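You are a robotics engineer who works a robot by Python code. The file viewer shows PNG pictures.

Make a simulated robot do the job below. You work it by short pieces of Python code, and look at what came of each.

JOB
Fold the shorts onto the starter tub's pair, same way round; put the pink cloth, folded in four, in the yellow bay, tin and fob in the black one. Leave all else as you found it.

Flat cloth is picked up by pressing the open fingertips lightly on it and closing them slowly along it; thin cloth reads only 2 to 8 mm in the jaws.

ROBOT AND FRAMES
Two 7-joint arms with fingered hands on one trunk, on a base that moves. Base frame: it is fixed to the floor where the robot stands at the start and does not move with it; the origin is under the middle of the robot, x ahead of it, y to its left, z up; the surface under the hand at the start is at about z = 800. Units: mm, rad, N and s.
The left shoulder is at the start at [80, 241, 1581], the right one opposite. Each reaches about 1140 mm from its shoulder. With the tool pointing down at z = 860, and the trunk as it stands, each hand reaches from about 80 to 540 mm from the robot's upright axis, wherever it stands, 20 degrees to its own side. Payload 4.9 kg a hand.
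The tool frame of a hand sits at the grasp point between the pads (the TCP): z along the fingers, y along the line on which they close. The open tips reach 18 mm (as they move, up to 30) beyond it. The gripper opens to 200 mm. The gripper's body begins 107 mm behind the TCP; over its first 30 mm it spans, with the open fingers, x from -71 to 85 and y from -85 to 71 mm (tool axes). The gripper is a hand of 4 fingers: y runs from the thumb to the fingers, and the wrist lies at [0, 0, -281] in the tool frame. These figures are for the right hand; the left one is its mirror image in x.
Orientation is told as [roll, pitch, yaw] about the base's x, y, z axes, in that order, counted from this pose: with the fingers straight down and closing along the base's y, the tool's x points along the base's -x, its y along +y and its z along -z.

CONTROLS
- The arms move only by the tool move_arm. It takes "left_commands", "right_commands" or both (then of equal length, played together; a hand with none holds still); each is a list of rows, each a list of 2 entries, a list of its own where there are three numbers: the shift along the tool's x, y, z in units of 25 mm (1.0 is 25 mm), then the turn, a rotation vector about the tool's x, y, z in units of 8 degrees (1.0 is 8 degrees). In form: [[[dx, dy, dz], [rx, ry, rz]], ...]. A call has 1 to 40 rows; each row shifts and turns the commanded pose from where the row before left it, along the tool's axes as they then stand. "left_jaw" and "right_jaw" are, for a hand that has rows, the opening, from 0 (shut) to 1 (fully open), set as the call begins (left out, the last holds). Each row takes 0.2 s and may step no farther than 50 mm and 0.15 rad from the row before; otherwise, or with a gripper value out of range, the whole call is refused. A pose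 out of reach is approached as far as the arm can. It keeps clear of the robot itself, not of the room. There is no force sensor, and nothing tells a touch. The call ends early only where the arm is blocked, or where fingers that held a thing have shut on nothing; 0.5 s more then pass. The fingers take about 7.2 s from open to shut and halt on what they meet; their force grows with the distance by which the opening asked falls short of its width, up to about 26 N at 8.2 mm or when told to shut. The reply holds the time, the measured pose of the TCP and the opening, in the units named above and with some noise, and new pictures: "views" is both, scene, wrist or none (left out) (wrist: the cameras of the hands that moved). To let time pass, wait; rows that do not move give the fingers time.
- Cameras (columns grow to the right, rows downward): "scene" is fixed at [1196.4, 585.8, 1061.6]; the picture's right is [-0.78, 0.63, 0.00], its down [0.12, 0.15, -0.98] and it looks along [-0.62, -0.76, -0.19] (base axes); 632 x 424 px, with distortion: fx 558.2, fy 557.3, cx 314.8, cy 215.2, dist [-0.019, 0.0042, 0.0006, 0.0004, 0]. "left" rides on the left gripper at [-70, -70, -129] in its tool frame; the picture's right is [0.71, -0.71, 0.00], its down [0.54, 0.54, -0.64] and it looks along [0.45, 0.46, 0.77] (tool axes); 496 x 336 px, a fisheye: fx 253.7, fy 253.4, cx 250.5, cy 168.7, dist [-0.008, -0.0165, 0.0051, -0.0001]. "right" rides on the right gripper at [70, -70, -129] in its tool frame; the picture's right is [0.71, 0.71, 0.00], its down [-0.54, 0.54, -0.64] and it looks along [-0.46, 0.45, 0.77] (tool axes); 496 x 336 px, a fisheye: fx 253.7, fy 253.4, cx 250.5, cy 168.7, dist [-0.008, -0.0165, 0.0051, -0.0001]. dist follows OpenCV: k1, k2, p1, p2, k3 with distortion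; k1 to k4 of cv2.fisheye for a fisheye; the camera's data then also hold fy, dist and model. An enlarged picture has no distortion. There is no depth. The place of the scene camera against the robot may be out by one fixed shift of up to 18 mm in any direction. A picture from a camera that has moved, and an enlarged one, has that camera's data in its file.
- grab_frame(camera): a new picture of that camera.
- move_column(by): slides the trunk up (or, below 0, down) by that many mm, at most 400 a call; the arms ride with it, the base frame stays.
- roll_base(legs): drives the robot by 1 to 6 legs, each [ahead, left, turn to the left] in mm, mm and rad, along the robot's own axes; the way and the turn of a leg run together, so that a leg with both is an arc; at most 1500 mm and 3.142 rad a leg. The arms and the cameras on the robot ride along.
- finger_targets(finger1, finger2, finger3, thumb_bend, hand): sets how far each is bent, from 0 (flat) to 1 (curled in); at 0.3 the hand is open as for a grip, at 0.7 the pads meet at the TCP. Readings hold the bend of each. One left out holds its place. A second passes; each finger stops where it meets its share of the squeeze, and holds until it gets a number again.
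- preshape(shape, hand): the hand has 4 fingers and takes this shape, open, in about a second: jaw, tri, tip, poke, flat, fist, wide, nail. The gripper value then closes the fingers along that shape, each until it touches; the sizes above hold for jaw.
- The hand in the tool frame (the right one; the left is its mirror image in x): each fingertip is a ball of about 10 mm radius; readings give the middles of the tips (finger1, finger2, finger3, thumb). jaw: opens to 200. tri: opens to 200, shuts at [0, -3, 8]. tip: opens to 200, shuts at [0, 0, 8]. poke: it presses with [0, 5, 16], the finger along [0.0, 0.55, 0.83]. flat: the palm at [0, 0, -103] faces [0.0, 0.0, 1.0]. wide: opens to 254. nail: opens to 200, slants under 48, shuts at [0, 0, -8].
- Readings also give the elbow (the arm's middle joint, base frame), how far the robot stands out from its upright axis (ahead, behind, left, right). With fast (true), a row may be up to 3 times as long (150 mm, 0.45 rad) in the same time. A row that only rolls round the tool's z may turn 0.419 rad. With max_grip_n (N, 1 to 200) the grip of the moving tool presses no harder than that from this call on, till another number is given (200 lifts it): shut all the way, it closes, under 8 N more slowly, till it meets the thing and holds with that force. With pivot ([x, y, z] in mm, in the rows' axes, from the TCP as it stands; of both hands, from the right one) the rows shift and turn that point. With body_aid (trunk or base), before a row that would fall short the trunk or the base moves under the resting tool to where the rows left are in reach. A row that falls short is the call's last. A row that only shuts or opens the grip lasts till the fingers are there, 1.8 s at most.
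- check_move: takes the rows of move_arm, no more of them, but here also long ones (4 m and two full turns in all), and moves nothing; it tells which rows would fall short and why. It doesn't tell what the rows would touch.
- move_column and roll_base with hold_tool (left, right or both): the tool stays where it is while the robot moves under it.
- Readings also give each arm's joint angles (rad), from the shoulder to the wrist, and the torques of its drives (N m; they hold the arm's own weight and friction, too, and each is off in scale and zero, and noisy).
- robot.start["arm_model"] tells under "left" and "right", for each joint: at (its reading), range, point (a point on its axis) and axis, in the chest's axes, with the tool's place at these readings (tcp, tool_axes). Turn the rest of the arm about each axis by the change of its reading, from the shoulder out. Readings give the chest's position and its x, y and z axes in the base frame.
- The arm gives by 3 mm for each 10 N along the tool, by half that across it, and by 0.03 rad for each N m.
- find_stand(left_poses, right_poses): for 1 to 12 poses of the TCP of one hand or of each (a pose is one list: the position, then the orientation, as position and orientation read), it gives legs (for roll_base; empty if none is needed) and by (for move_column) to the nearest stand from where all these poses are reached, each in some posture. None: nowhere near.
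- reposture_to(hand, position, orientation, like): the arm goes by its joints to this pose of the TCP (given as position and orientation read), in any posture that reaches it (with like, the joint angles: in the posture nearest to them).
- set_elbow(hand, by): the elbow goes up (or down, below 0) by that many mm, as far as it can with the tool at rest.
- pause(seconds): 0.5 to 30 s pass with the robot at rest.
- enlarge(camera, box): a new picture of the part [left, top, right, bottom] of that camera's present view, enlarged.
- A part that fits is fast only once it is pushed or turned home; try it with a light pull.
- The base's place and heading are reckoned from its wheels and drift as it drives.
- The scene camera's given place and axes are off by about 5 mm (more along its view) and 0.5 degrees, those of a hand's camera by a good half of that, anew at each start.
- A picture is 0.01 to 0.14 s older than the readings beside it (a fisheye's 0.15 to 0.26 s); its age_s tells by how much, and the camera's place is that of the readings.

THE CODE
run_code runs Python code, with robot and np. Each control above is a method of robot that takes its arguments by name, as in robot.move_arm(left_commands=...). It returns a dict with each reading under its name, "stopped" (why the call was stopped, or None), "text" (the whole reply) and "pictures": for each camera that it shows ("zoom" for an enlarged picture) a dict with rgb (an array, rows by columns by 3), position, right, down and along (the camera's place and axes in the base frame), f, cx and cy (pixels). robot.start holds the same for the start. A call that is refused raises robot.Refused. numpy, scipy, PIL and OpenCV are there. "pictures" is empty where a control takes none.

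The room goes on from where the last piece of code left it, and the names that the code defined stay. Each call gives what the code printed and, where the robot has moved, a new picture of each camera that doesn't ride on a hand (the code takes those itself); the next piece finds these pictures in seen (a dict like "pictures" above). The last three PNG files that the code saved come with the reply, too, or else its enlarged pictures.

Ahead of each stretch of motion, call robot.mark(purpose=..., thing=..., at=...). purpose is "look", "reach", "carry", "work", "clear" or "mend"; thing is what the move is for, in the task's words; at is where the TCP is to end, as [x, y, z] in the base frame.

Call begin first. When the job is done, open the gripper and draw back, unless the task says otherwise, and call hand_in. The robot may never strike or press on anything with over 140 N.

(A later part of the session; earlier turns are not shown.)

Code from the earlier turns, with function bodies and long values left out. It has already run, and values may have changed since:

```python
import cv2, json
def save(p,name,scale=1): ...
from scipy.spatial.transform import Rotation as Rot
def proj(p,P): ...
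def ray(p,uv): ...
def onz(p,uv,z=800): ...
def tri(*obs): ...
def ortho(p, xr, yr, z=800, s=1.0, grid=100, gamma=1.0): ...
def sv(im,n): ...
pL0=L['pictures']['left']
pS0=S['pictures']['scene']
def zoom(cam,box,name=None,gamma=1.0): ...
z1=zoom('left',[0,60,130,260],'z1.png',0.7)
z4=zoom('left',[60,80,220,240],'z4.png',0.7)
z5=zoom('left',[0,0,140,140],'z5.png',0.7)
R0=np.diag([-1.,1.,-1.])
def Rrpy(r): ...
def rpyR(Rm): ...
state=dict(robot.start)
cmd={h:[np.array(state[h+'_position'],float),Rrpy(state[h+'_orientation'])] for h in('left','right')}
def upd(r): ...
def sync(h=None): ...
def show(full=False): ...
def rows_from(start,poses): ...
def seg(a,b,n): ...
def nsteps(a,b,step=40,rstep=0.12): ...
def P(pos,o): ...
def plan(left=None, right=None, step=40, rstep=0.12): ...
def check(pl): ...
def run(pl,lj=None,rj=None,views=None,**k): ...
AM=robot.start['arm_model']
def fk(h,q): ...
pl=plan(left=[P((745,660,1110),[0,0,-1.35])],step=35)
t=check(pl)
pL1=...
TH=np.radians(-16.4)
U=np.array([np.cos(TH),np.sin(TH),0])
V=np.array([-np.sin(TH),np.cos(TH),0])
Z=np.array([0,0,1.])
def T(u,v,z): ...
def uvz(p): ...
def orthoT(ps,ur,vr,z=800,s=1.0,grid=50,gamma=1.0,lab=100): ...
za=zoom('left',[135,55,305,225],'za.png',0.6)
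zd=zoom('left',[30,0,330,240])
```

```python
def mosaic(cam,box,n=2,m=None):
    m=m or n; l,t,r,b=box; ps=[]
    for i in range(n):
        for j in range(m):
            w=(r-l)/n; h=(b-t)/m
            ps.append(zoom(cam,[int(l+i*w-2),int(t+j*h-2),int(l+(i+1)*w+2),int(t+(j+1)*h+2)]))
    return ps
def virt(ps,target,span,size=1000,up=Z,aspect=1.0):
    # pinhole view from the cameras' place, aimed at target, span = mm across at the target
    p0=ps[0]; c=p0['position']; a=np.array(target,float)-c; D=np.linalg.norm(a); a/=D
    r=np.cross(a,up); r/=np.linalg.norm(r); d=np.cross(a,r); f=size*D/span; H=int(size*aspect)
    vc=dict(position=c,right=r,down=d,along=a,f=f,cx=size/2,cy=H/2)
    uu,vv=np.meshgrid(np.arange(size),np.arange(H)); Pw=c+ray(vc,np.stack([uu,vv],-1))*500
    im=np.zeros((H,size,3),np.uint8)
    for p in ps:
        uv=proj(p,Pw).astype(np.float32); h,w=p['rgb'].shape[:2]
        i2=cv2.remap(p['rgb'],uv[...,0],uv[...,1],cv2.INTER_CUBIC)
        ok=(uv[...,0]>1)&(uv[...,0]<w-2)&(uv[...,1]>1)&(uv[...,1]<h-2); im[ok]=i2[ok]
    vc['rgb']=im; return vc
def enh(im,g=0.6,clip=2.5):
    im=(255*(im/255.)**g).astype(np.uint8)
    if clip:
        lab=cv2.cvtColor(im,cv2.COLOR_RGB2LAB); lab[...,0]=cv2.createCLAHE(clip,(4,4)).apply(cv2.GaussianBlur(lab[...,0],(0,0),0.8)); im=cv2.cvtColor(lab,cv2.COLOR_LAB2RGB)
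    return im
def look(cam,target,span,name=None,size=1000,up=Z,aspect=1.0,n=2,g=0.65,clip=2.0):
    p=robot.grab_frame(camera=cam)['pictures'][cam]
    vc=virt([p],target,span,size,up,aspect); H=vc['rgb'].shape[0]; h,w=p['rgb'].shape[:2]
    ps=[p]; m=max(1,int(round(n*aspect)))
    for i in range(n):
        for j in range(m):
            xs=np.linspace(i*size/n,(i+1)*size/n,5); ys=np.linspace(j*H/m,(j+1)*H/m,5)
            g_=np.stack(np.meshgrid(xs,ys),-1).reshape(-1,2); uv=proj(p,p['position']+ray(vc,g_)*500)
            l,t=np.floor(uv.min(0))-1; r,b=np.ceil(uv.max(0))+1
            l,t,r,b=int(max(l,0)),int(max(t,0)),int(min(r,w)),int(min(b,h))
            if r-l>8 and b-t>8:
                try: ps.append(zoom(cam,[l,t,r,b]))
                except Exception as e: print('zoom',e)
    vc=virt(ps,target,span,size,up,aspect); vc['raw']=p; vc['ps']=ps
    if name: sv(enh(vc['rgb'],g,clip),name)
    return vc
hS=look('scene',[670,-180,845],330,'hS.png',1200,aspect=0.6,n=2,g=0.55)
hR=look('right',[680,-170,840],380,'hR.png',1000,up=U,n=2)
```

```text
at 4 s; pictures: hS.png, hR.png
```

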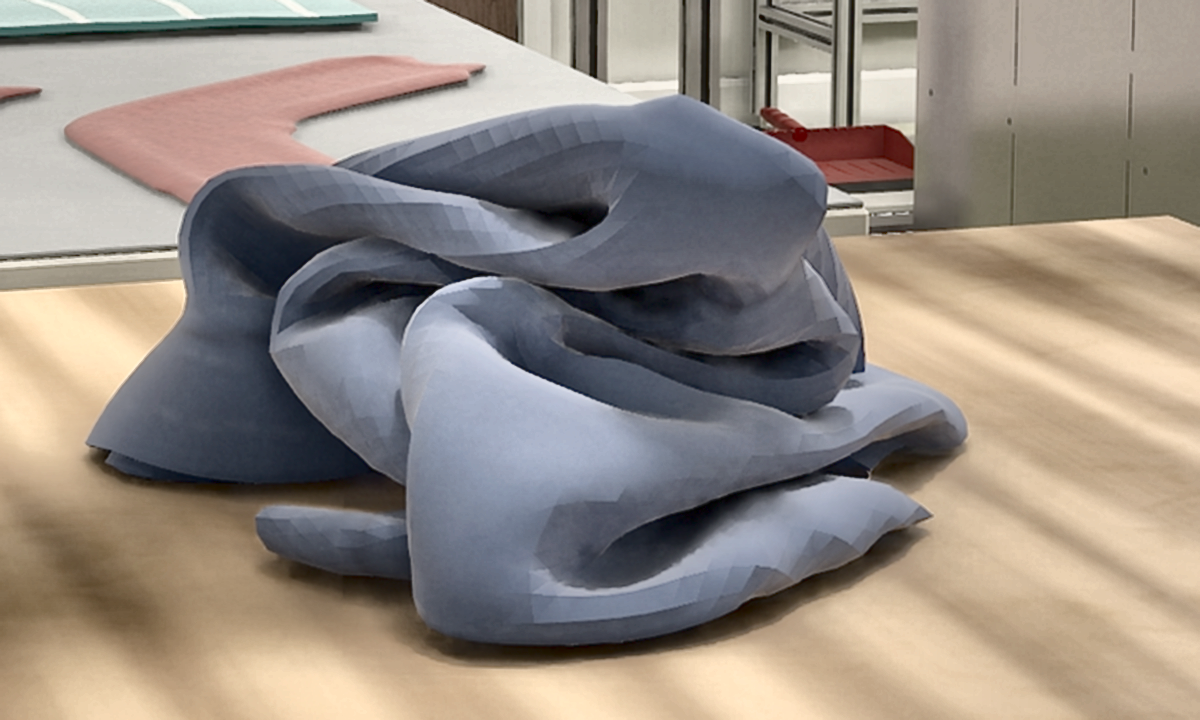

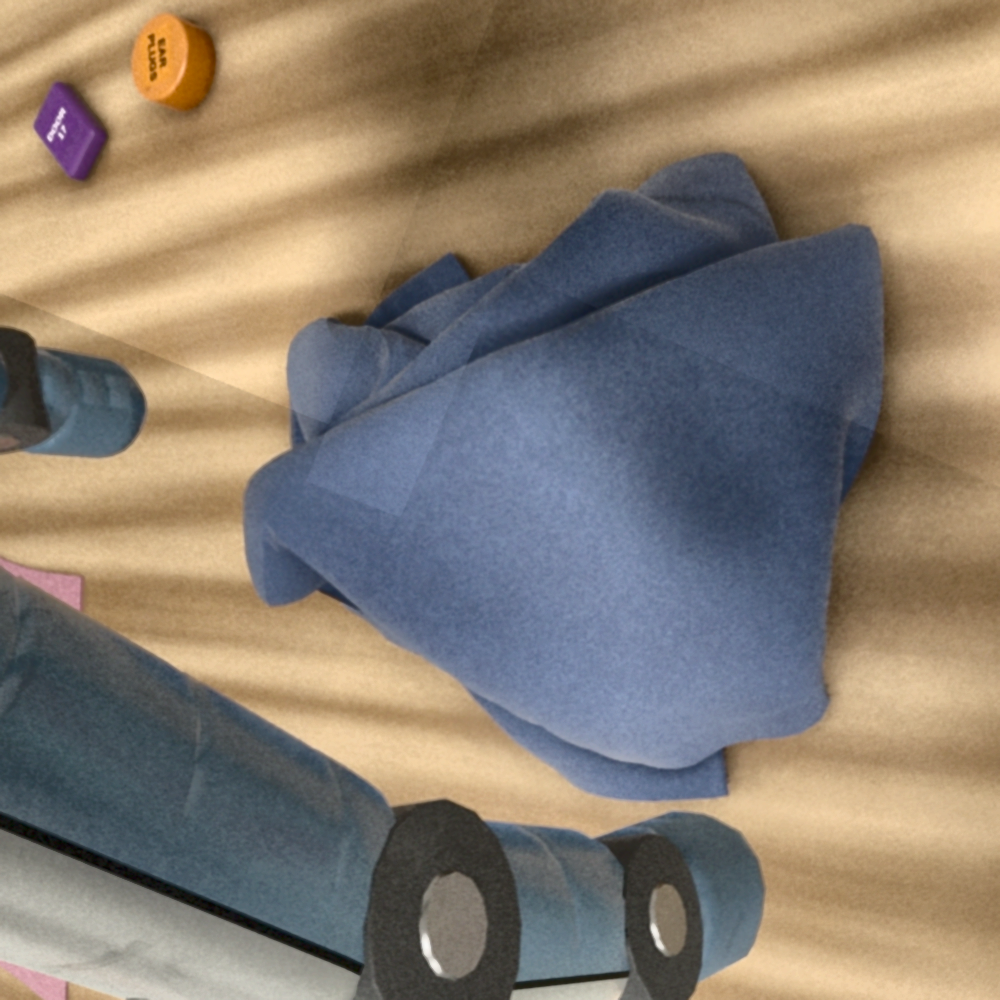

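```python
def avgzoom(cam,box,n=4):
    ps=[zoom(cam,box) for _ in range(n)]; p=dict(ps[0]); p['rgb']=np.mean([q['rgb'] for q in ps],0).astype(np.uint8); return p
def up2(im,s=2): return cv2.resize(im,None,fx=s,fy=s,interpolation=cv2.INTER_CUBIC)
a=avgzoom('scene',[180,200,270,275]); sv(up2(enh(a['rgb'],0.5,4),1.6),'a.png')
b=avgzoom('right',[220,55,290,125]); sv(up2(enh(b['rgb'],0.6,4)),'b.png')
c=avgzoom('right',[260,130,330,200]); sv(up2(enh(c['rgb'],0.6,4)),'c.png')
```

```text
at 4 s; pictures: a.png, b.png, c.png
```

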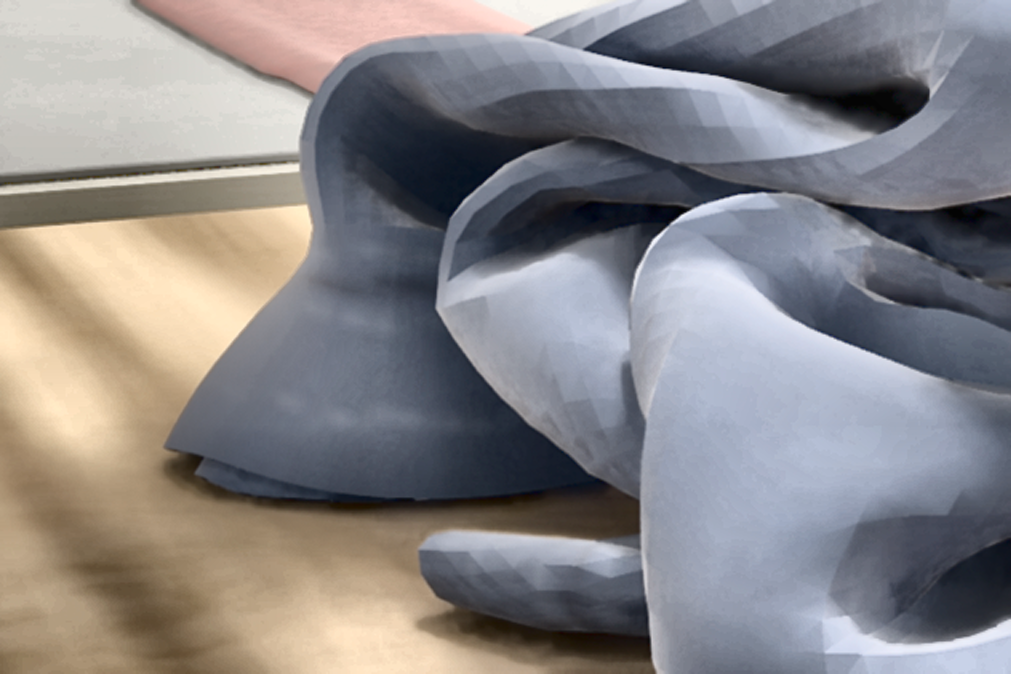

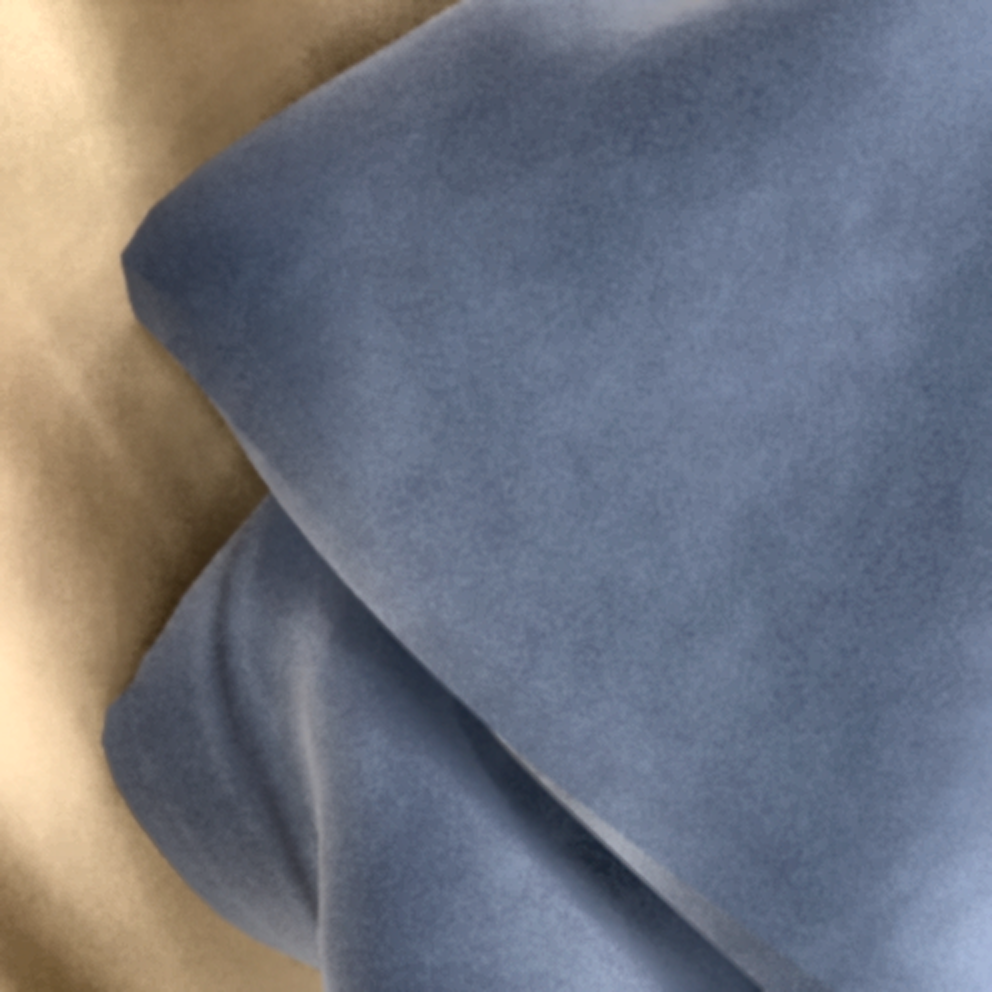

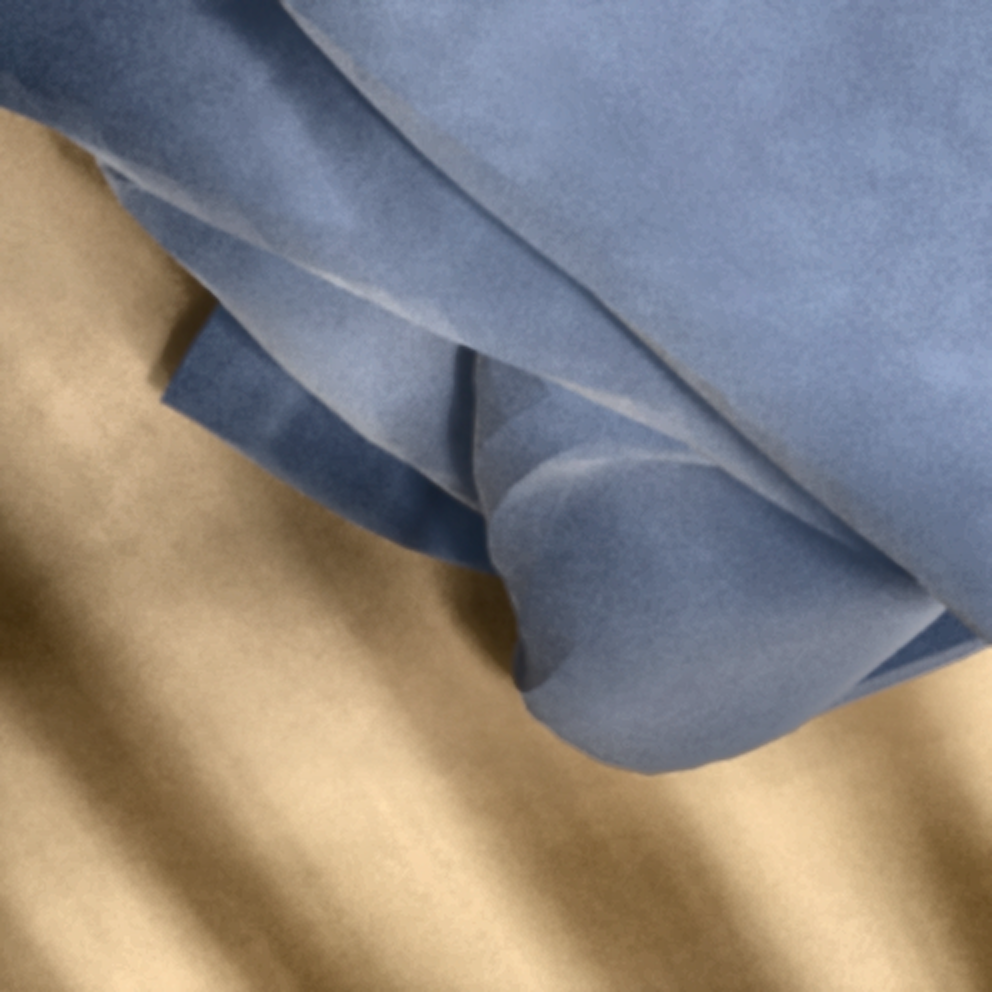

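```python
zs1=zoom('scene',[120,285,220,375]); zs2=zoom('scene',[380,280,600,400]); zs3=zoom('scene',[140,60,290,160])
zr1=zoom('right',[240,210,300,270]); zr2=zoom('right',[360,160,470,240])
zl1=zoom('left',[170,0,330,60])
def tile(ims,cols=2):
    h=max(i.shape[0] for i in ims); w=max(i.shape[1] for i in ims); rows=-(-len(ims)//cols)
    o=np.zeros((h*rows,w*cols,3),np.uint8)
    for k,i in enumerate(ims): o[(k//cols)*h:(k//cols)*h+i.shape[0],(k%cols)*w:(k%cols)*w+i.shape[1]]=i
    print('tile',w,h); return o
sv(tile([zs1['rgb'],zs2['rgb'],zs3['rgb'],zr1['rgb']]),'a.png')
sv(tile([zr2['rgb'],zl1['rgb'],z4['rgb'],z5['rgb']]),'b.png')
sv(zd['rgb'],'c.png')
def tips(h,st=None):
    st=st or state; return np.array(st[h+'_position'])+np.array(st[h+'_fingertips'])@Rrpy(st[h+'_orientation']).T
print(proj(zs3,tips('right')).round(1))
print(proj(pS0,tips('left',robot.start)).round(1)*2,proj(pS0,tips('right',robot.start)).round(1)*2)
```

```text
tile 632 496
tile 496 496
[[533.7 267.6]
 [461.5 280.2]
 [ 78.6 281.5]
 [204.1 266. ]]
[[ 870.4  285.4]
 [1218.4  289. ]
 [1110.8  268.8]
 [ 842.6  268.6]] [[532.4 247. ]
 [497.6 252.8]
 [315.4 254. ]
 [375.2 246.6]]
at 4 s; pictures: a.png, b.png, c.png
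```

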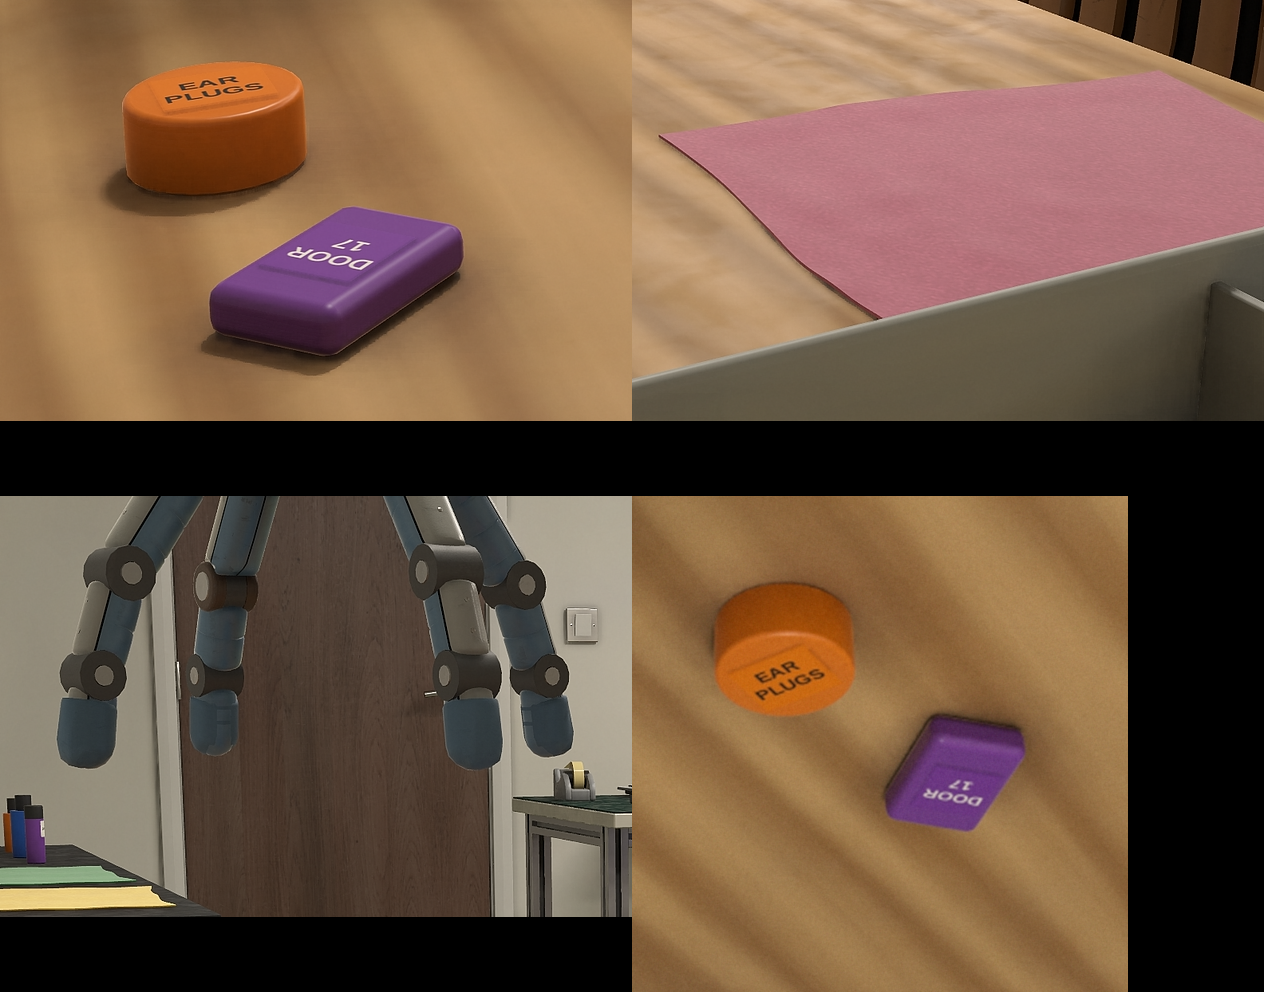

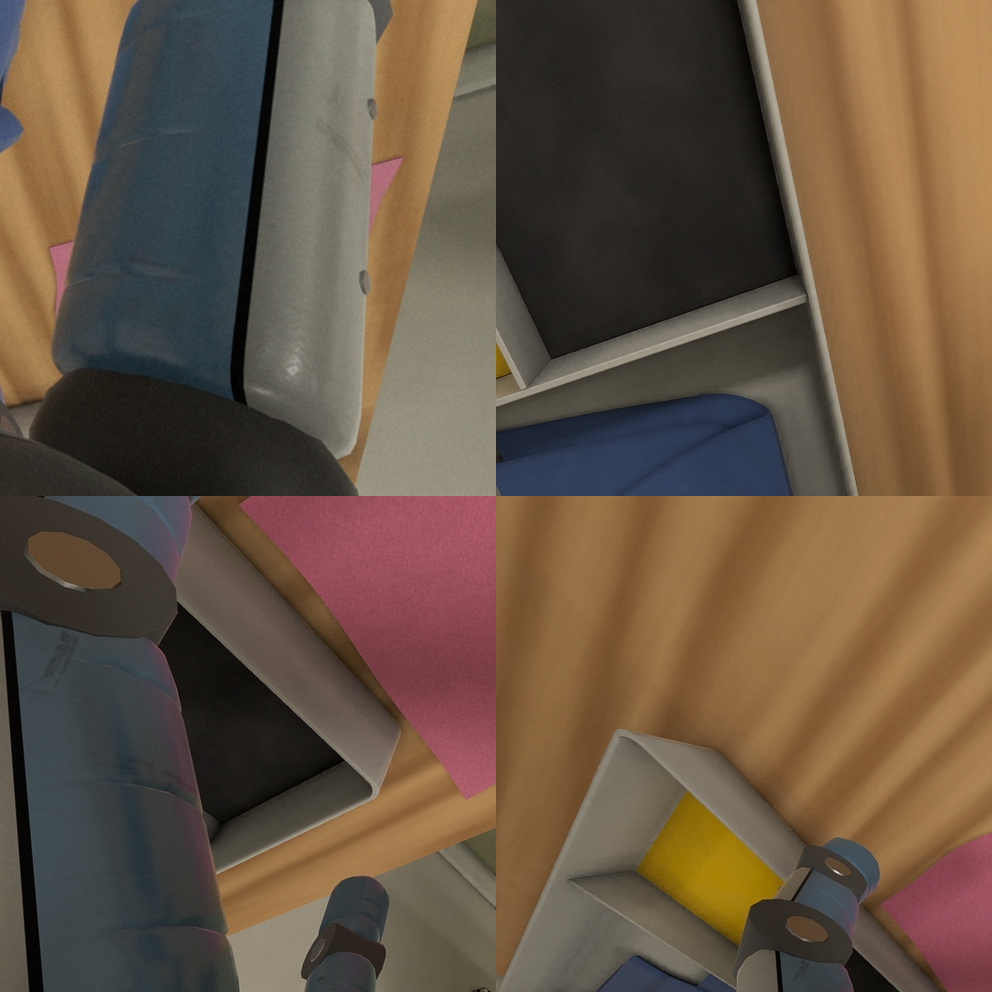

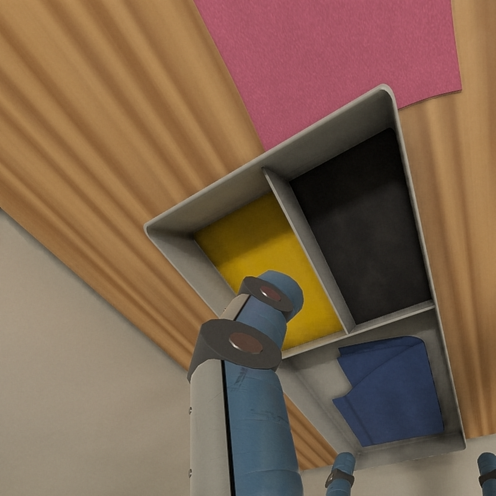

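```python
from scipy.optimize import least_squares
print('C1',tri((z4,(468,302)),(zd,(461,90))))
print('C4',tri((pL0,(336.5,133.7)),(zr2,(403,157))))
for nm,o in (('rimNR',((z4,(377,299)),(zd,(388,86)))),('rimFR',((z5,(125,234)),(zd,(145,227)))),('sampleWR',((z1,(107,181)),(za,(67,284)))),('sampleWL',((z1,(37,250)),(za,(167,440))))):
    X,r_=tri(*o); print(nm,uvz(X),r_)
tipsR=tips('right'); tipsL=tips('left',robot.start)
obsK=[(zs3,(548,235),tipsR[0]),(zs3,(473,247),tipsR[1]),(zs3,(86,247),tipsR[2]),(zs3,(213,237),tipsR[3]),
      (pS0,(881/2,259/2),tipsL[0]),(pS0,(1238/2,263/2),tipsL[1]),(pS0,(1123/2,249/2),tipsL[2])]
pairs=[((zs1,(213,90)),(zr1,(152,181))),((zs1,(330,258)),(zr1,(321,303))),((zs2,(27,135)),(zr2,(50,247))),((zs2,(526,71)),(zr2,(403,157))),((zs2,(526,71)),(pL0,(336.5,133.7))),((pS0,(355,412)),(zd,(145,227)))]
def adj(p,x):
    q=dict(p); Rm=Rot.from_rotvec(x[3:6]).as_matrix(); q['position']=p['position']+x[:3]
    for k in('right','down','along'): q[k]=Rm@p[k]
    return q
def res(x):
    r=[]
    for p,uv,X in obsK:
        q=adj(p,x); r+=list(np.cross(X-q['position'],ray(q,uv))/1.5)
    for (p,uv),(p2,uv2) in pairs[:5]:
        q=adj(p,x); n=np.cross(ray(q,uv),ray(p2,uv2)); r.append((q['position']-p2['position'])@n/np.linalg.norm(n)/2.5)
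    return np.r_[r,x[:3]/12,x[3:]/0.009]
sx=least_squares(res,np.zeros(6),x_scale=[1,1,1,.001,.001,.001]).x; print(sx.round(4),res(sx).round(1))
def SC(p): return adj(p,sx)
for (p,uv),o in pairs:
    X,r_=tri((SC(p),uv),o); print(X,uvz(X),r_)
```

```text
C1 (array([565.7, 478.9, 803.3]), array([0.7, 0.7]))
C4 (array([477. , 236.6, 803. ]), array([0.9, 0.9]))
rimNR [494.1 621.2 882.1] [1.3 1.3]
rimFR [845.8 625.2 881.2] [3.7 3.7]
sampleWR [798.8 977.1 815.2] [1. 1.]
sampleWL [ 802.8 1167.6  819.2] [1.5 1.5]
[-3.6608e+00 -4.4651e+00 -1.2710e+01  3.6000e-03  4.5000e-03  5.6000e-03] [-0.8  0.6 -0.8  0.2 -0.1 -0.2  0.3 -0.1  0.1  0.4 -0.2  0.2 -0.2  0.2
 -0.2 -0.2  0.5 -0.7 -0.2  0.4  0.3 -0.2 -0.1  1.   1.   1.1 -0.3 -0.4
 -1.1  0.4  0.5  0.6]
[957.6 -20.  820.4] [924.3 251.2 820.4] [0.2 0.2]
[971.8  78.  813.5] [910.2 349.2 813.5] [0.1 0.1]
[722.2 143.3 803. ] [652.4 341.4 803. ] [1.3 1.3]
[477.6 233.  804.4] [392.4 358.4 804.4] [1.3 1.3]
[480.8 235.  805.1] [394.9 361.2 805.1] [1.3 1.3]
[986.9 361.5 873.8] [844.7 625.4 873.8] [3. 3.]
at 4 s; pictures: none, as the robot has not moved
```

```python
A=SC(a); HS=SC(hS)
def epi(p1,uv,p2,zs=(800,820,840,860,880,900,920),s=1):
    return [(z,tuple((proj(p2,onz(p1,uv,z))*s).round().astype(int)),tuple(uvz(onz(p1,uv,z))[:2])) for z in zs]
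X,r_=tri((A,np.array((165,448))/1.6),(b,np.array((105,735))/2)); print('W1',uvz(X),r_)
X,r_=tri((A,np.array((420,545))/1.6),(c,np.array((163,400))/2)); print('cornerB',uvz(X),r_)
im=enh(hS['rgb'],0.55,2).copy(); im2=enh(hR['rgb'],0.65,2).copy()
pts=[(725,155),(770,225),(605,193),(870,228),(825,715),(725,795),(250,490),(275,603),(300,330),(450,255),(690,765)]
for i,uv in enumerate(pts):
    cv2.circle(im2,uv,4,(255,0,0),-1); cv2.putText(im2,str(i),uv,0,0.7,(255,0,0),2)
    l=[proj(HS,onz(hR,uv,z)).astype(int) for z in range(800,921,20)]
    for k in range(len(l)-1): cv2.line(im,tuple(map(int,l[k])),tuple(map(int,l[k+1])),(255,0,0),1); cv2.circle(im,tuple(map(int,l[k])),3,(255,255,0),-1)
    cv2.putText(im,str(i),tuple(map(int,l[-1])),0,0.7,(255,0,0),2)
sv(im,'a.png'); sv(im2,'b.png')
sv(orthoT(hR['ps'],(480,900),(-200,220),z=850,s=2,gamma=0.6),'c.png')
```

```text
W1 [827.2 -49.5 802.7] [0.6 0.6]
cornerB [804.6  72.  813.3] [0.4 0.4]
at 4 s; pictures: a.png, b.png, c.png
```

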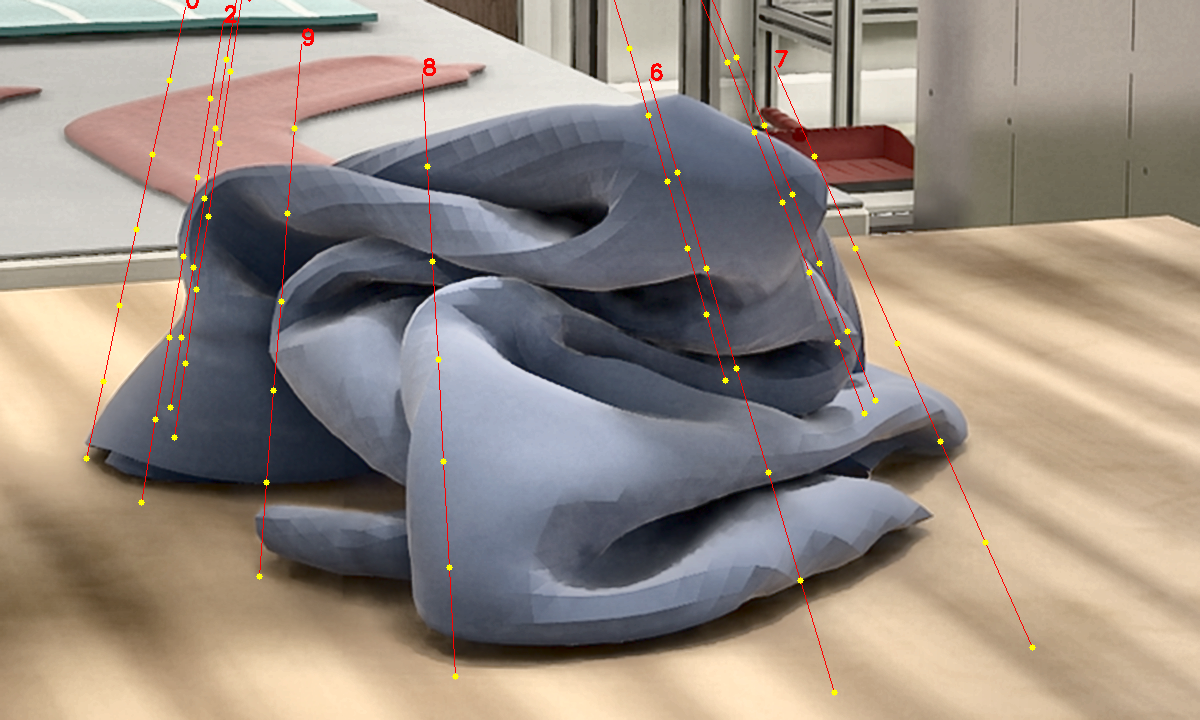

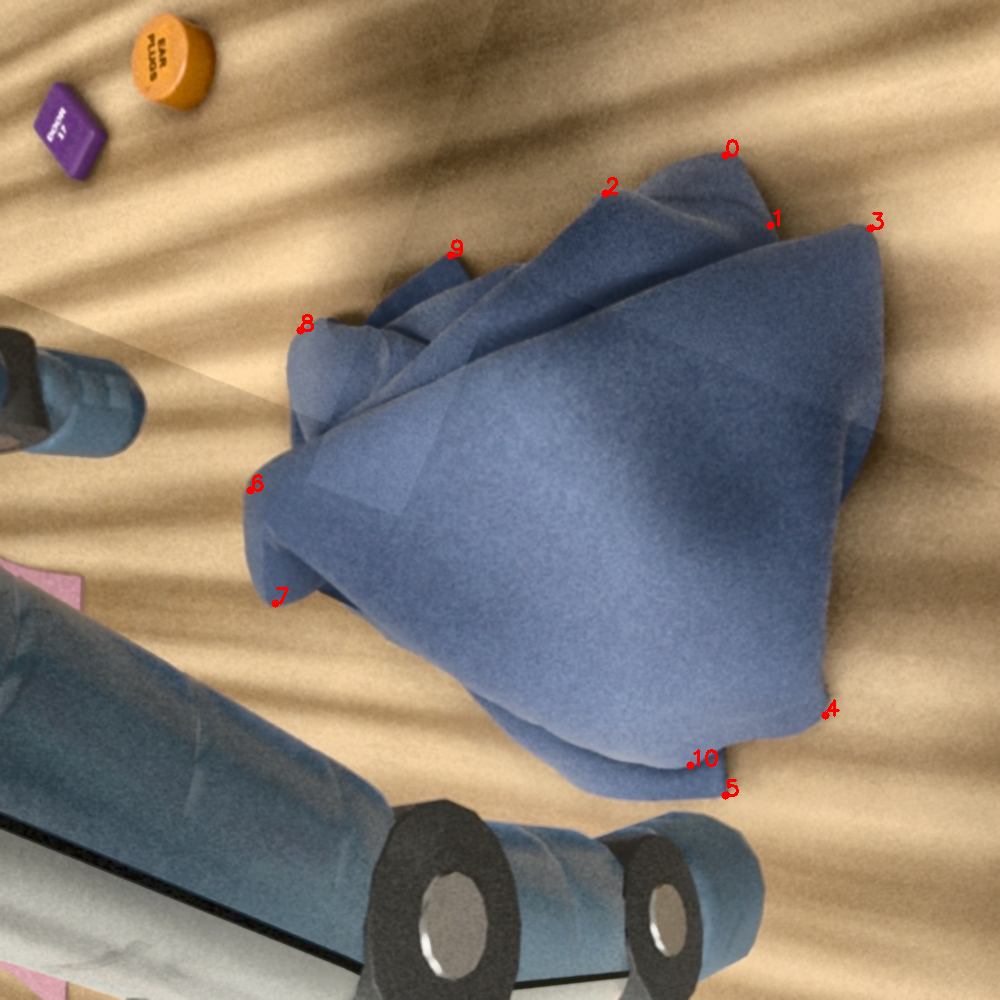

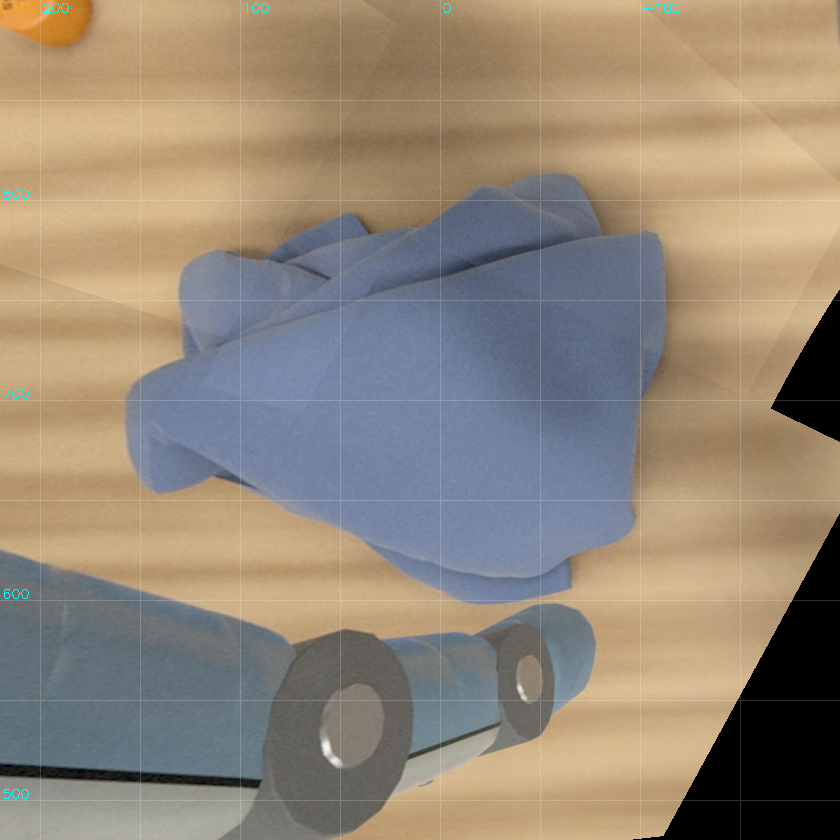

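```python
for uv in [(165,448),(200,458),(260,480),(330,493),(420,498),(520,493),(600,485)]:
    print('edge',uv,[tuple(uvz(onz(A,np.array(uv)/1.6,z))) for z in (802,805)])
for uv in [(105,735),(130,810),(220,915),(320,970),(140,660),(200,570),(270,495)]:
    print('b',uv,[tuple(uvz(onz(b,np.array(uv)/2,z))) for z in (803,830,860)])
for nm,uv,z in(('2',(605,193),872),('3',(870,228),865),('8',(300,330),850),('6',(250,490),915),('4',(825,715),890),('5',(725,795),810)): print(nm,uvz(onz(hR,uv,z)))
```

```text
edge (165, 448) [(np.float64(827.3), np.float64(-52.9), np.float64(802.0)), (np.float64(829.1), np.float64(-41.3), np.float64(805.0))]
edge (200, 458) [(np.float64(822.4), np.float64(-42.9), np.float64(802.0)), (np.float64(824.3), np.float64(-31.5), np.float64(805.0))]
edge (260, 480) [(np.float64(814.8), np.float64(-22.7), np.float64(802.0)), (np.float64(816.8), np.float64(-11.6), np.float64(805.0))]
edge (330, 493) [(np.float64(804.4), np.float64(-8.8), np.float64(802.0)), (np.float64(806.5), np.float64(2.2), np.float64(805.0))]
edge (420, 498) [(np.float64(789.6), np.float64(0.8), np.float64(802.0)), (np.float64(791.9), np.float64(11.6), np.float64(805.0))]
edge (520, 493) [(np.float64(771.5), np.float64(4.0), np.float64(802.0)), (np.float64(774.0), np.float64(14.8), np.float64(805.0))]
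edge (600, 485) [(np.float64(756.2), np.float64(3.8), np.float64(802.0)), (np.float64(758.9), np.float64(14.6), np.float64(805.0))]
b (105, 735) [(np.float64(826.6), np.float64(-49.5), np.float64(803.0)), (np.float64(817.8), np.float64(-59.5), np.float64(830.0)), (np.float64(807.9), np.float64(-70.5), np.float64(860.0))]
b (130, 810) [(np.float64(829.3), np.float64(-39.5), np.float64(803.0)), (np.float64(820.2), np.float64(-50.2), np.float64(830.0)), (np.float64(810.2), np.float64(-62.1), np.float64(860.0))]
b (220, 915) [(np.float64(827.0), np.float64(-21.6), np.float64(803.0)), (np.float64(818.1), np.float64(-33.6), np.float64(830.0)), (np.float64(808.3), np.float64(-47.0), np.float64(860.0))]
b (320, 970) [(np.float64(819.8), np.float64(-8.6), np.float64(803.0)), (np.float64(811.5), np.float64(-21.6), np.float64(830.0)), (np.float64(802.2), np.float64(-36.1), np.float64(860.0))]
b (140, 660) [(np.float64(817.7), np.float64(-55.7), np.float64(803.0)), (np.float64(809.5), np.float64(-65.2), np.float64(830.0)), (np.float64(800.4), np.float64(-75.8), np.float64(860.0))]
b (200, 570) [(np.float64(805.5), np.float64(-61.9), np.float64(803.0)), (np.float64(798.2), np.float64(-70.9), np.float64(830.0)), (np.float64(790.1), np.float64(-80.9), np.float64(860.0))]
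b (270, 495) [(np.float64(793.6), np.float64(-65.7), np.float64(803.0)), (np.float64(787.2), np.float64(-74.5), np.float64(830.0)), (np.float64(780.1), np.float64(-84.2), np.float64(860.0))]
2 [799.6 -32.  872. ]
3 [ 779.1 -112.1  865. ]
8 [771.  122.8 850. ]
6 [704.5  83.8 915. ]
4 [ 645.2 -107.3  890. ]
5 [593.1 -49.5 810. ]
at 4 s; pictures: none, as the robot has not moved
```

```python
def RT(yaw=0,tu=0,tv=0):
    # tool down, yawed by `yaw` (deg) from the table's axes; then leaned so that the fingers point tu deg toward +u and tv deg toward +v
    Rm=Rot.from_euler('z',TH+np.radians(yaw)).as_matrix()@R0
    w=np.radians(tu)*(-V)+np.radians(tv)*U
    return Rot.from_rotvec(w).as_matrix()@Rm
print(uvz(RT(0,10,0)[:,2]*100),uvz(RT(0,0,10)[:,2]*100))
robot.mark(purpose='reach',thing='shorts',at=list(T(540,390,1110)))
pl=plan(left=[P((540,350,1110),[0,0,-0.7])],step=40); print(check(pl))
r=run(pl); show()
hd=state['robot x, y, heading'][2]
r=upd(robot.roll_base(legs=[[8,40,TH-hd]])); sync(); show(); print(r['text'][-400:])
```

```text
[ 17.4  -0.  -98.5] [  0.   17.4 -98.5]
every row is in reach
left fingertips at the last pose, as now bent (base frame): [[623.0, 280.0, 1103.0], [610.0, 435.0, 1102.0], [455.0, 422.0, 1102.0], [468.0, 267.0, 1102.0]]
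left [538.7, 350.1, 1111.1] [0.002, 0.0, -0.702] w 199.9 err [-1.3  0.1  1.1] q [-0.86, 1.047, 1.707, 2.096, -1.045, -1.719, -0.361] elb [362.0, -24.0, 1353.0]
right [698.1, -307.7, 1035.1] [0.002, 0.002, 0.0] w 199.9 err [-0.2  0.   0. ] q [0.915, 0.852, -1.386, 1.56, 0.841, -1.7, -1.045] elb [320.0, -487.0, 1292.0]
t 6.9 base [2.4, -0.8, -0.005] chest [6.9, -2.4, 1581.1] stopped None
left [630.7, 218.9, 1110.8] [0.002, 0.002, -0.991] w 199.9 err [0. 0. 0.] q [-0.86, 1.047, 1.707, 2.094, -1.045, -1.719, -0.361] elb [354.0, -89.1, 1352.0]
right [595.2, -457.3, 1034.8] [0.004, 0.002, -0.291] w 199.9 err [0. 0. 0.] q [0.915, 0.852, -1.386, 1.56, 0.841, -1.7, -1.045] elb [181.0, -520.0, 1292.0]
t 8.3 base [12.0, 40.7, -0.291] chest [20.4, 33.1, 1581.1] stopped None
2, -1.386, 1.56, 0.841, -1.7, -1.045]
right_joint torques: [-0.25, 27.04, 9.25, 11.84, -0.26, -0.09, 0.14]
right_elbow: [181.0, -520.0, 1292.0]
trunk travel left (down, up): [-599.0, 241.0]
robot x, y, heading: [12.0, 40.7, -0.291]
stands out: [820.0, 300.0, 450.0, 580.0]
chest position: [20.4, 33.1, 1581.1]
chest axes: [[0.9581, -0.2864, -0.0047], [0.2865, 0.9581, 0.0016], [0.0041, -0.0029, 1.0]]
at 8 s; pictures: scene
```

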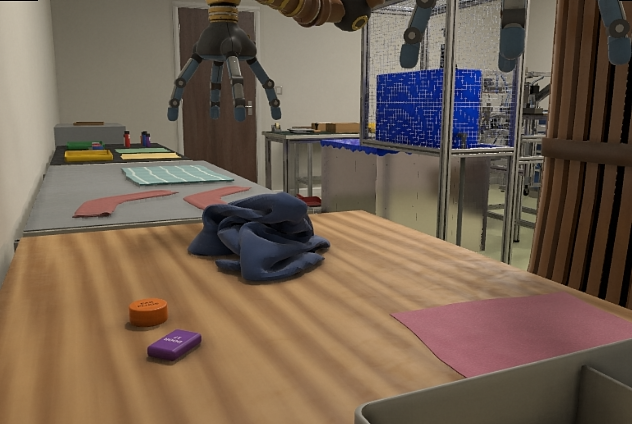

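```python
def chest(dz=0,du=0,dv=0): return np.array(state['chest position'])+T(du,dv,dz), np.array(state['chest axes']).T
def fkw(h,q,ch=None):
    c,Rc=ch or chest(); p,Rm,pts=fk(h,q); return c+Rc@p,Rc@Rm,c+pts@Rc.T
def ik(h,pose,q0,ch=None,w=3.0):
    ch=ch or chest(); rg=np.array(AM[h]['range']); q0=np.clip(np.array(q0,float),rg[:,0]+.06,rg[:,1]-.06)
    def f(q):
        p,Rm,_=fkw(h,q,ch); return np.r_[p-pose[0],300*Rot.from_matrix(Rm.T@pose[1]).as_rotvec(),w*(q-q0)*[1,1,1,1,.5,.5,.2]]
    s=least_squares(f,q0,bounds=(rg[:,0]+.05,rg[:,1]-.05)); e=f(s.x)
    return s.x.round(2),round(float(np.linalg.norm(e[:6])),1),uvz(fkw(h,s.x,ch)[2][3])
QN=[0.9,0.85,-1.39,1.56,0.84,-1.7,-1.0]
print(uvz(fkw('right',state['right_joint angles'])[0]),uvz(state['right_position']))
for dz in(-200,-300,-400):
    print(dz,ik('right',P(T(806,-34,825),RT(0,-10,0)),QN,chest(dz)),ik('right',P(T(806,-34,960),RT(0,-10,0)),QN,chest(dz)))
for dz in(-300,0,200):
  for tu in(0,45,80):
    print(dz,tu,ik('right',P(T(650,-80,1350),RT(0,tu,0)),QN,chest(dz)))
for yaw in(-40,0,45,90,-90,-180): print('L',yaw,ik('left',P(T(540,390,1110),RT(yaw)),QN,chest(-300)))
pR=robot.grab_frame(camera='right')['pictures']['right']; save(pR,'a.png',1.5)
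pL=robot.grab_frame(camera='left')['pictures']['left']; save(pL,'b.png',1.5)
```

```text
[ 695.5 -269.5 1038.4] [ 700.1 -270.6 1034.8]
-200 (array([ 0.12,  1.12, -1.29,  0.68,  1.17, -1.54, -1.04]), 0.2, array([ 491.2, -210.5, 1196.7])) (array([ 0.22,  1.22, -1.25,  0.94,  1.21, -1.75, -0.9 ]), 0.1, array([ 504.5, -256.6, 1239.6]))
-300 (array([ 0.2 ,  1.19, -1.26,  0.9 ,  1.19, -1.7 , -0.93]), 0.1, array([ 500.6, -249.1, 1126.2])) (array([ 0.24,  1.32, -1.21,  1.02,  1.28, -1.87, -0.85]), 0.1, array([ 515.5, -267.5, 1185. ]))
-400 (array([ 0.23,  1.28, -1.22,  1.  ,  1.25, -1.83, -0.86]), 0.1, array([ 511.7, -265.3, 1068. ])) (array([ 0.23,  1.45, -1.19,  1.01,  1.38, -1.96, -0.82]), 0.1, array([ 524.5, -267.8, 1144. ]))
-300 0 (array([ 0.58,  1.95, -1.17,  1.53,  1.96, -1.96, -0.47]), 0.0, array([ 443.9, -397.5, 1460.5]))
-300 45 (array([ 0.65,  1.67, -0.92,  2.18,  1.2 , -1.96, -0.27]), 0.0, array([ 453.3, -444.3, 1349.9]))
-300 80 (array([ 0.62,  1.35, -1.06,  2.52,  0.31, -1.96, -0.45]), 7.0, array([ 460.4, -429.8, 1202.7]))
0 0 (array([ 0.6 ,  1.32, -1.23,  1.85,  1.4 , -1.96, -0.4 ]), 0.0, array([ 462.1, -418.5, 1481.5]))
0 45 (array([ 0.76,  0.98, -1.35,  2.4 ,  0.44, -1.9 , -0.47]), 0.0, array([ 382.1, -431.5, 1339.3]))
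0 80 (array([ 1.03,  0.88, -1.91,  2.47, -0.48, -1.5 , -0.36]), 0.0, array([ 287.9, -470.1, 1286.4]))
200 0 (array([ 0.65,  0.95, -1.35,  1.8 ,  0.98, -1.88, -0.59]), 0.0, array([ 398.8, -393.8, 1527.9]))
200 45 (array([ 1.02,  0.8 , -1.84,  2.23,  0.08, -1.52, -0.46]), 0.0, array([ 278.4, -446.7, 1460.6]))
200 80 (array([ 0.98,  0.96, -2.3 ,  2.11, -0.75, -1.43,  0.15]), 0.0, array([ 301. , -475.4, 1501.1]))
L -40 (array([ 1.19,  1.43, -1.2 ,  2.15,  1.65, -1.96,  1.83]), 0.0, array([ 287.1,  678.1, 1232. ]))
L 0 (array([ 1.19,  1.43, -1.2 ,  2.15,  1.65, -1.96,  2.53]), 0.0, array([ 287.1,  678.1, 1232. ]))
L 45 (array([ 1.19,  1.43, -1.2 ,  2.16,  1.65, -1.96, -2.95]), 3.6, array([ 288.3,  677.7, 1233.1]))
L 90 (array([ 1.19,  1.43, -1.2 ,  2.15,  1.65, -1.96, -2.18]), 0.0, array([ 287.2,  678.1, 1232. ]))
L -90 (array([ 1.19,  1.43, -1.2 ,  2.15,  1.65, -1.96,  0.96]), 0.0, array([ 287.2,  678.1, 1232. ]))
L -180 (array([ 1.19,  1.43, -1.2 ,  2.15,  1.65, -1.96, -0.61]), 0.0, array([ 287.2,  678.1, 1232. ]))
at 8 s; pictures: a.png, b.png
```

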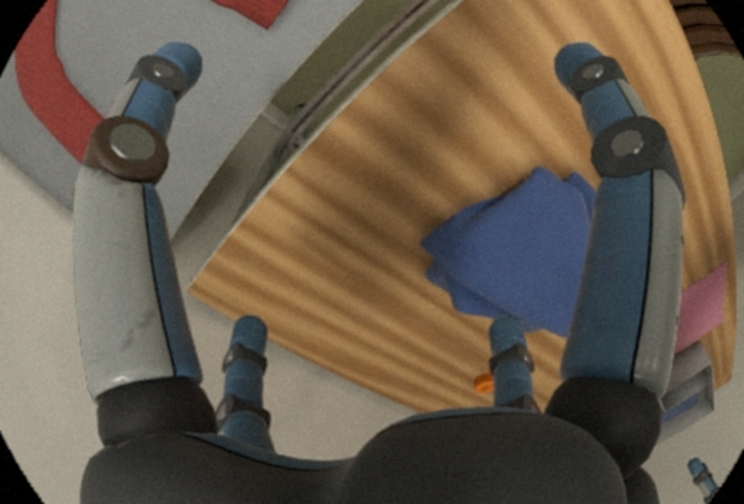

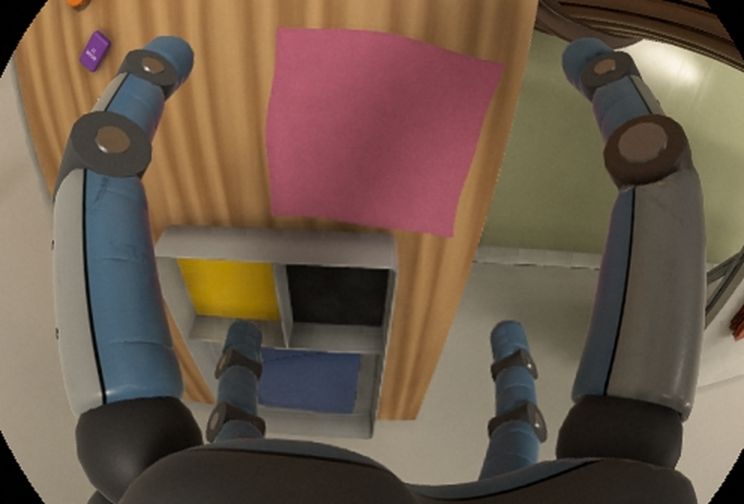

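```python
robot.mark(purpose='reach',thing='shorts',at=list(T(806,-34,825)))
r=upd(robot.move_column(by=-220,hold_tool='right')); sync(); show()
r=upd(robot.preshape(shape='tip',hand='right')); show(True)
pl=plan(right=[P(T(770,-110,1020),RT(0,-5,0)),P(T(806,-34,965),RT(0,-10,0))],step=22); print(check(pl))
r=run(pl,rj=0.42); show(True); print(state['right_bend'])
g1=look('right',T(800,-35,825),260,'a.png',900,up=U)
s1=look('scene',T(790,-35,880),400,'b.png',1000,aspect=0.7,g=0.55)
```

```text
left [630.5, 219.8, 891.5] [0.002, 0.0, -0.991] w 199.9 err [0. 0. 0.] q [-0.859, 1.047, 1.703, 2.094, -1.047, -1.721, -0.361] elb [354.0, -88.0, 1132.0]
right [595.4, -457.0, 1035.8] [0.002, 0.002, -0.29] w 199.9 err [0. 0. 0.] q [0.848, 1.068, -1.155, 1.742, 1.091, -2.014, -0.895] elb [224.0, -563.0, 1160.0]
t 12.0 base [12.0, 40.7, -0.291] chest [19.4, 33.9, 1360.5] stopped None
left [630.4, 219.9, 891.5] [0.002, 0.0, -0.991] w 199.9 err [-0.1  0.1  0. ] q [-0.859, 1.047, 1.705, 2.094, -1.047, -1.719, -0.361] elb [354.0, -88.0, 1133.0]
   tips [[-109.7, 0.1, 8.4], [-0.2, 109.4, 8.6], [110.1, 0.1, 7.5], [0.0, -109.5, 8.5]] tq [0.17, 21.8, -9.08, 5.33, 0.39, 0.24, 0.0]
right [595.4, -456.8, 1035.5] [0.002, 0.002, -0.29] w 199.9 err [ 0.   0.2 -0.3] q [0.848, 1.066, -1.155, 1.742, 1.091, -2.012, -0.897] elb [224.0, -563.0, 1160.0]
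   tips [[145.2, -0.8, -11.7], [0.3, 109.1, 7.7], [-144.0, 0.3, -12.4], [0.1, -110.0, 7.5]] tq [-0.73, 29.32, 10.58, 7.65, -0.02, 0.04, 0.1]
t 12.9 base [12.0, 40.7, -0.291] chest [19.3, 34.0, 1360.8] stopped None
every row is in reach
right fingertips at the last pose, as now bent (base frame): [[627.0, -219.0, 1003.0], [792.0, -154.0, 958.0], [901.0, -300.0, 953.0], [730.0, -364.0, 958.0]]
left [630.5, 220.4, 890.7] [0.0, 0.0, -0.991] w 199.9 err [ 0.   0.6 -0.8] q [-0.862, 1.047, 1.707, 2.096, -1.045, -1.719, -0.361] elb [353.0, -89.0, 1133.0]
   tips [[-109.7, 0.1, 8.4], [-0.2, 109.4, 8.6], [110.1, 0.1, 7.5], [0.0, -109.5, 8.5]] tq [1.0, 21.55, -8.96, 5.51, 0.33, 0.18, -0.07]
right [763.2, -258.3, 966.0] [0.004, 0.173, -0.286] w 85.0 err [-0.4  1.9  1. ] q [0.264, 1.311, -1.388, 1.018, 1.368, -1.709, -0.838] elb [412.0, -410.0, 1254.0]
   tips [[145.2, -0.8, -11.7], [-0.4, 51.0, 7.4], [-144.0, 0.3, -12.4], [1.1, -51.7, 8.6]] tq [-0.67, 37.72, 11.44, 5.34, 0.3, -0.39, 0.07]
t 16.6 base [12.0, 40.7, -0.291] chest [20.6, 35.1, 1361.2] stopped None
[0.0, 0.53, 0.0, 0.53]
at 17 s; pictures: scene, a.png, b.png
```

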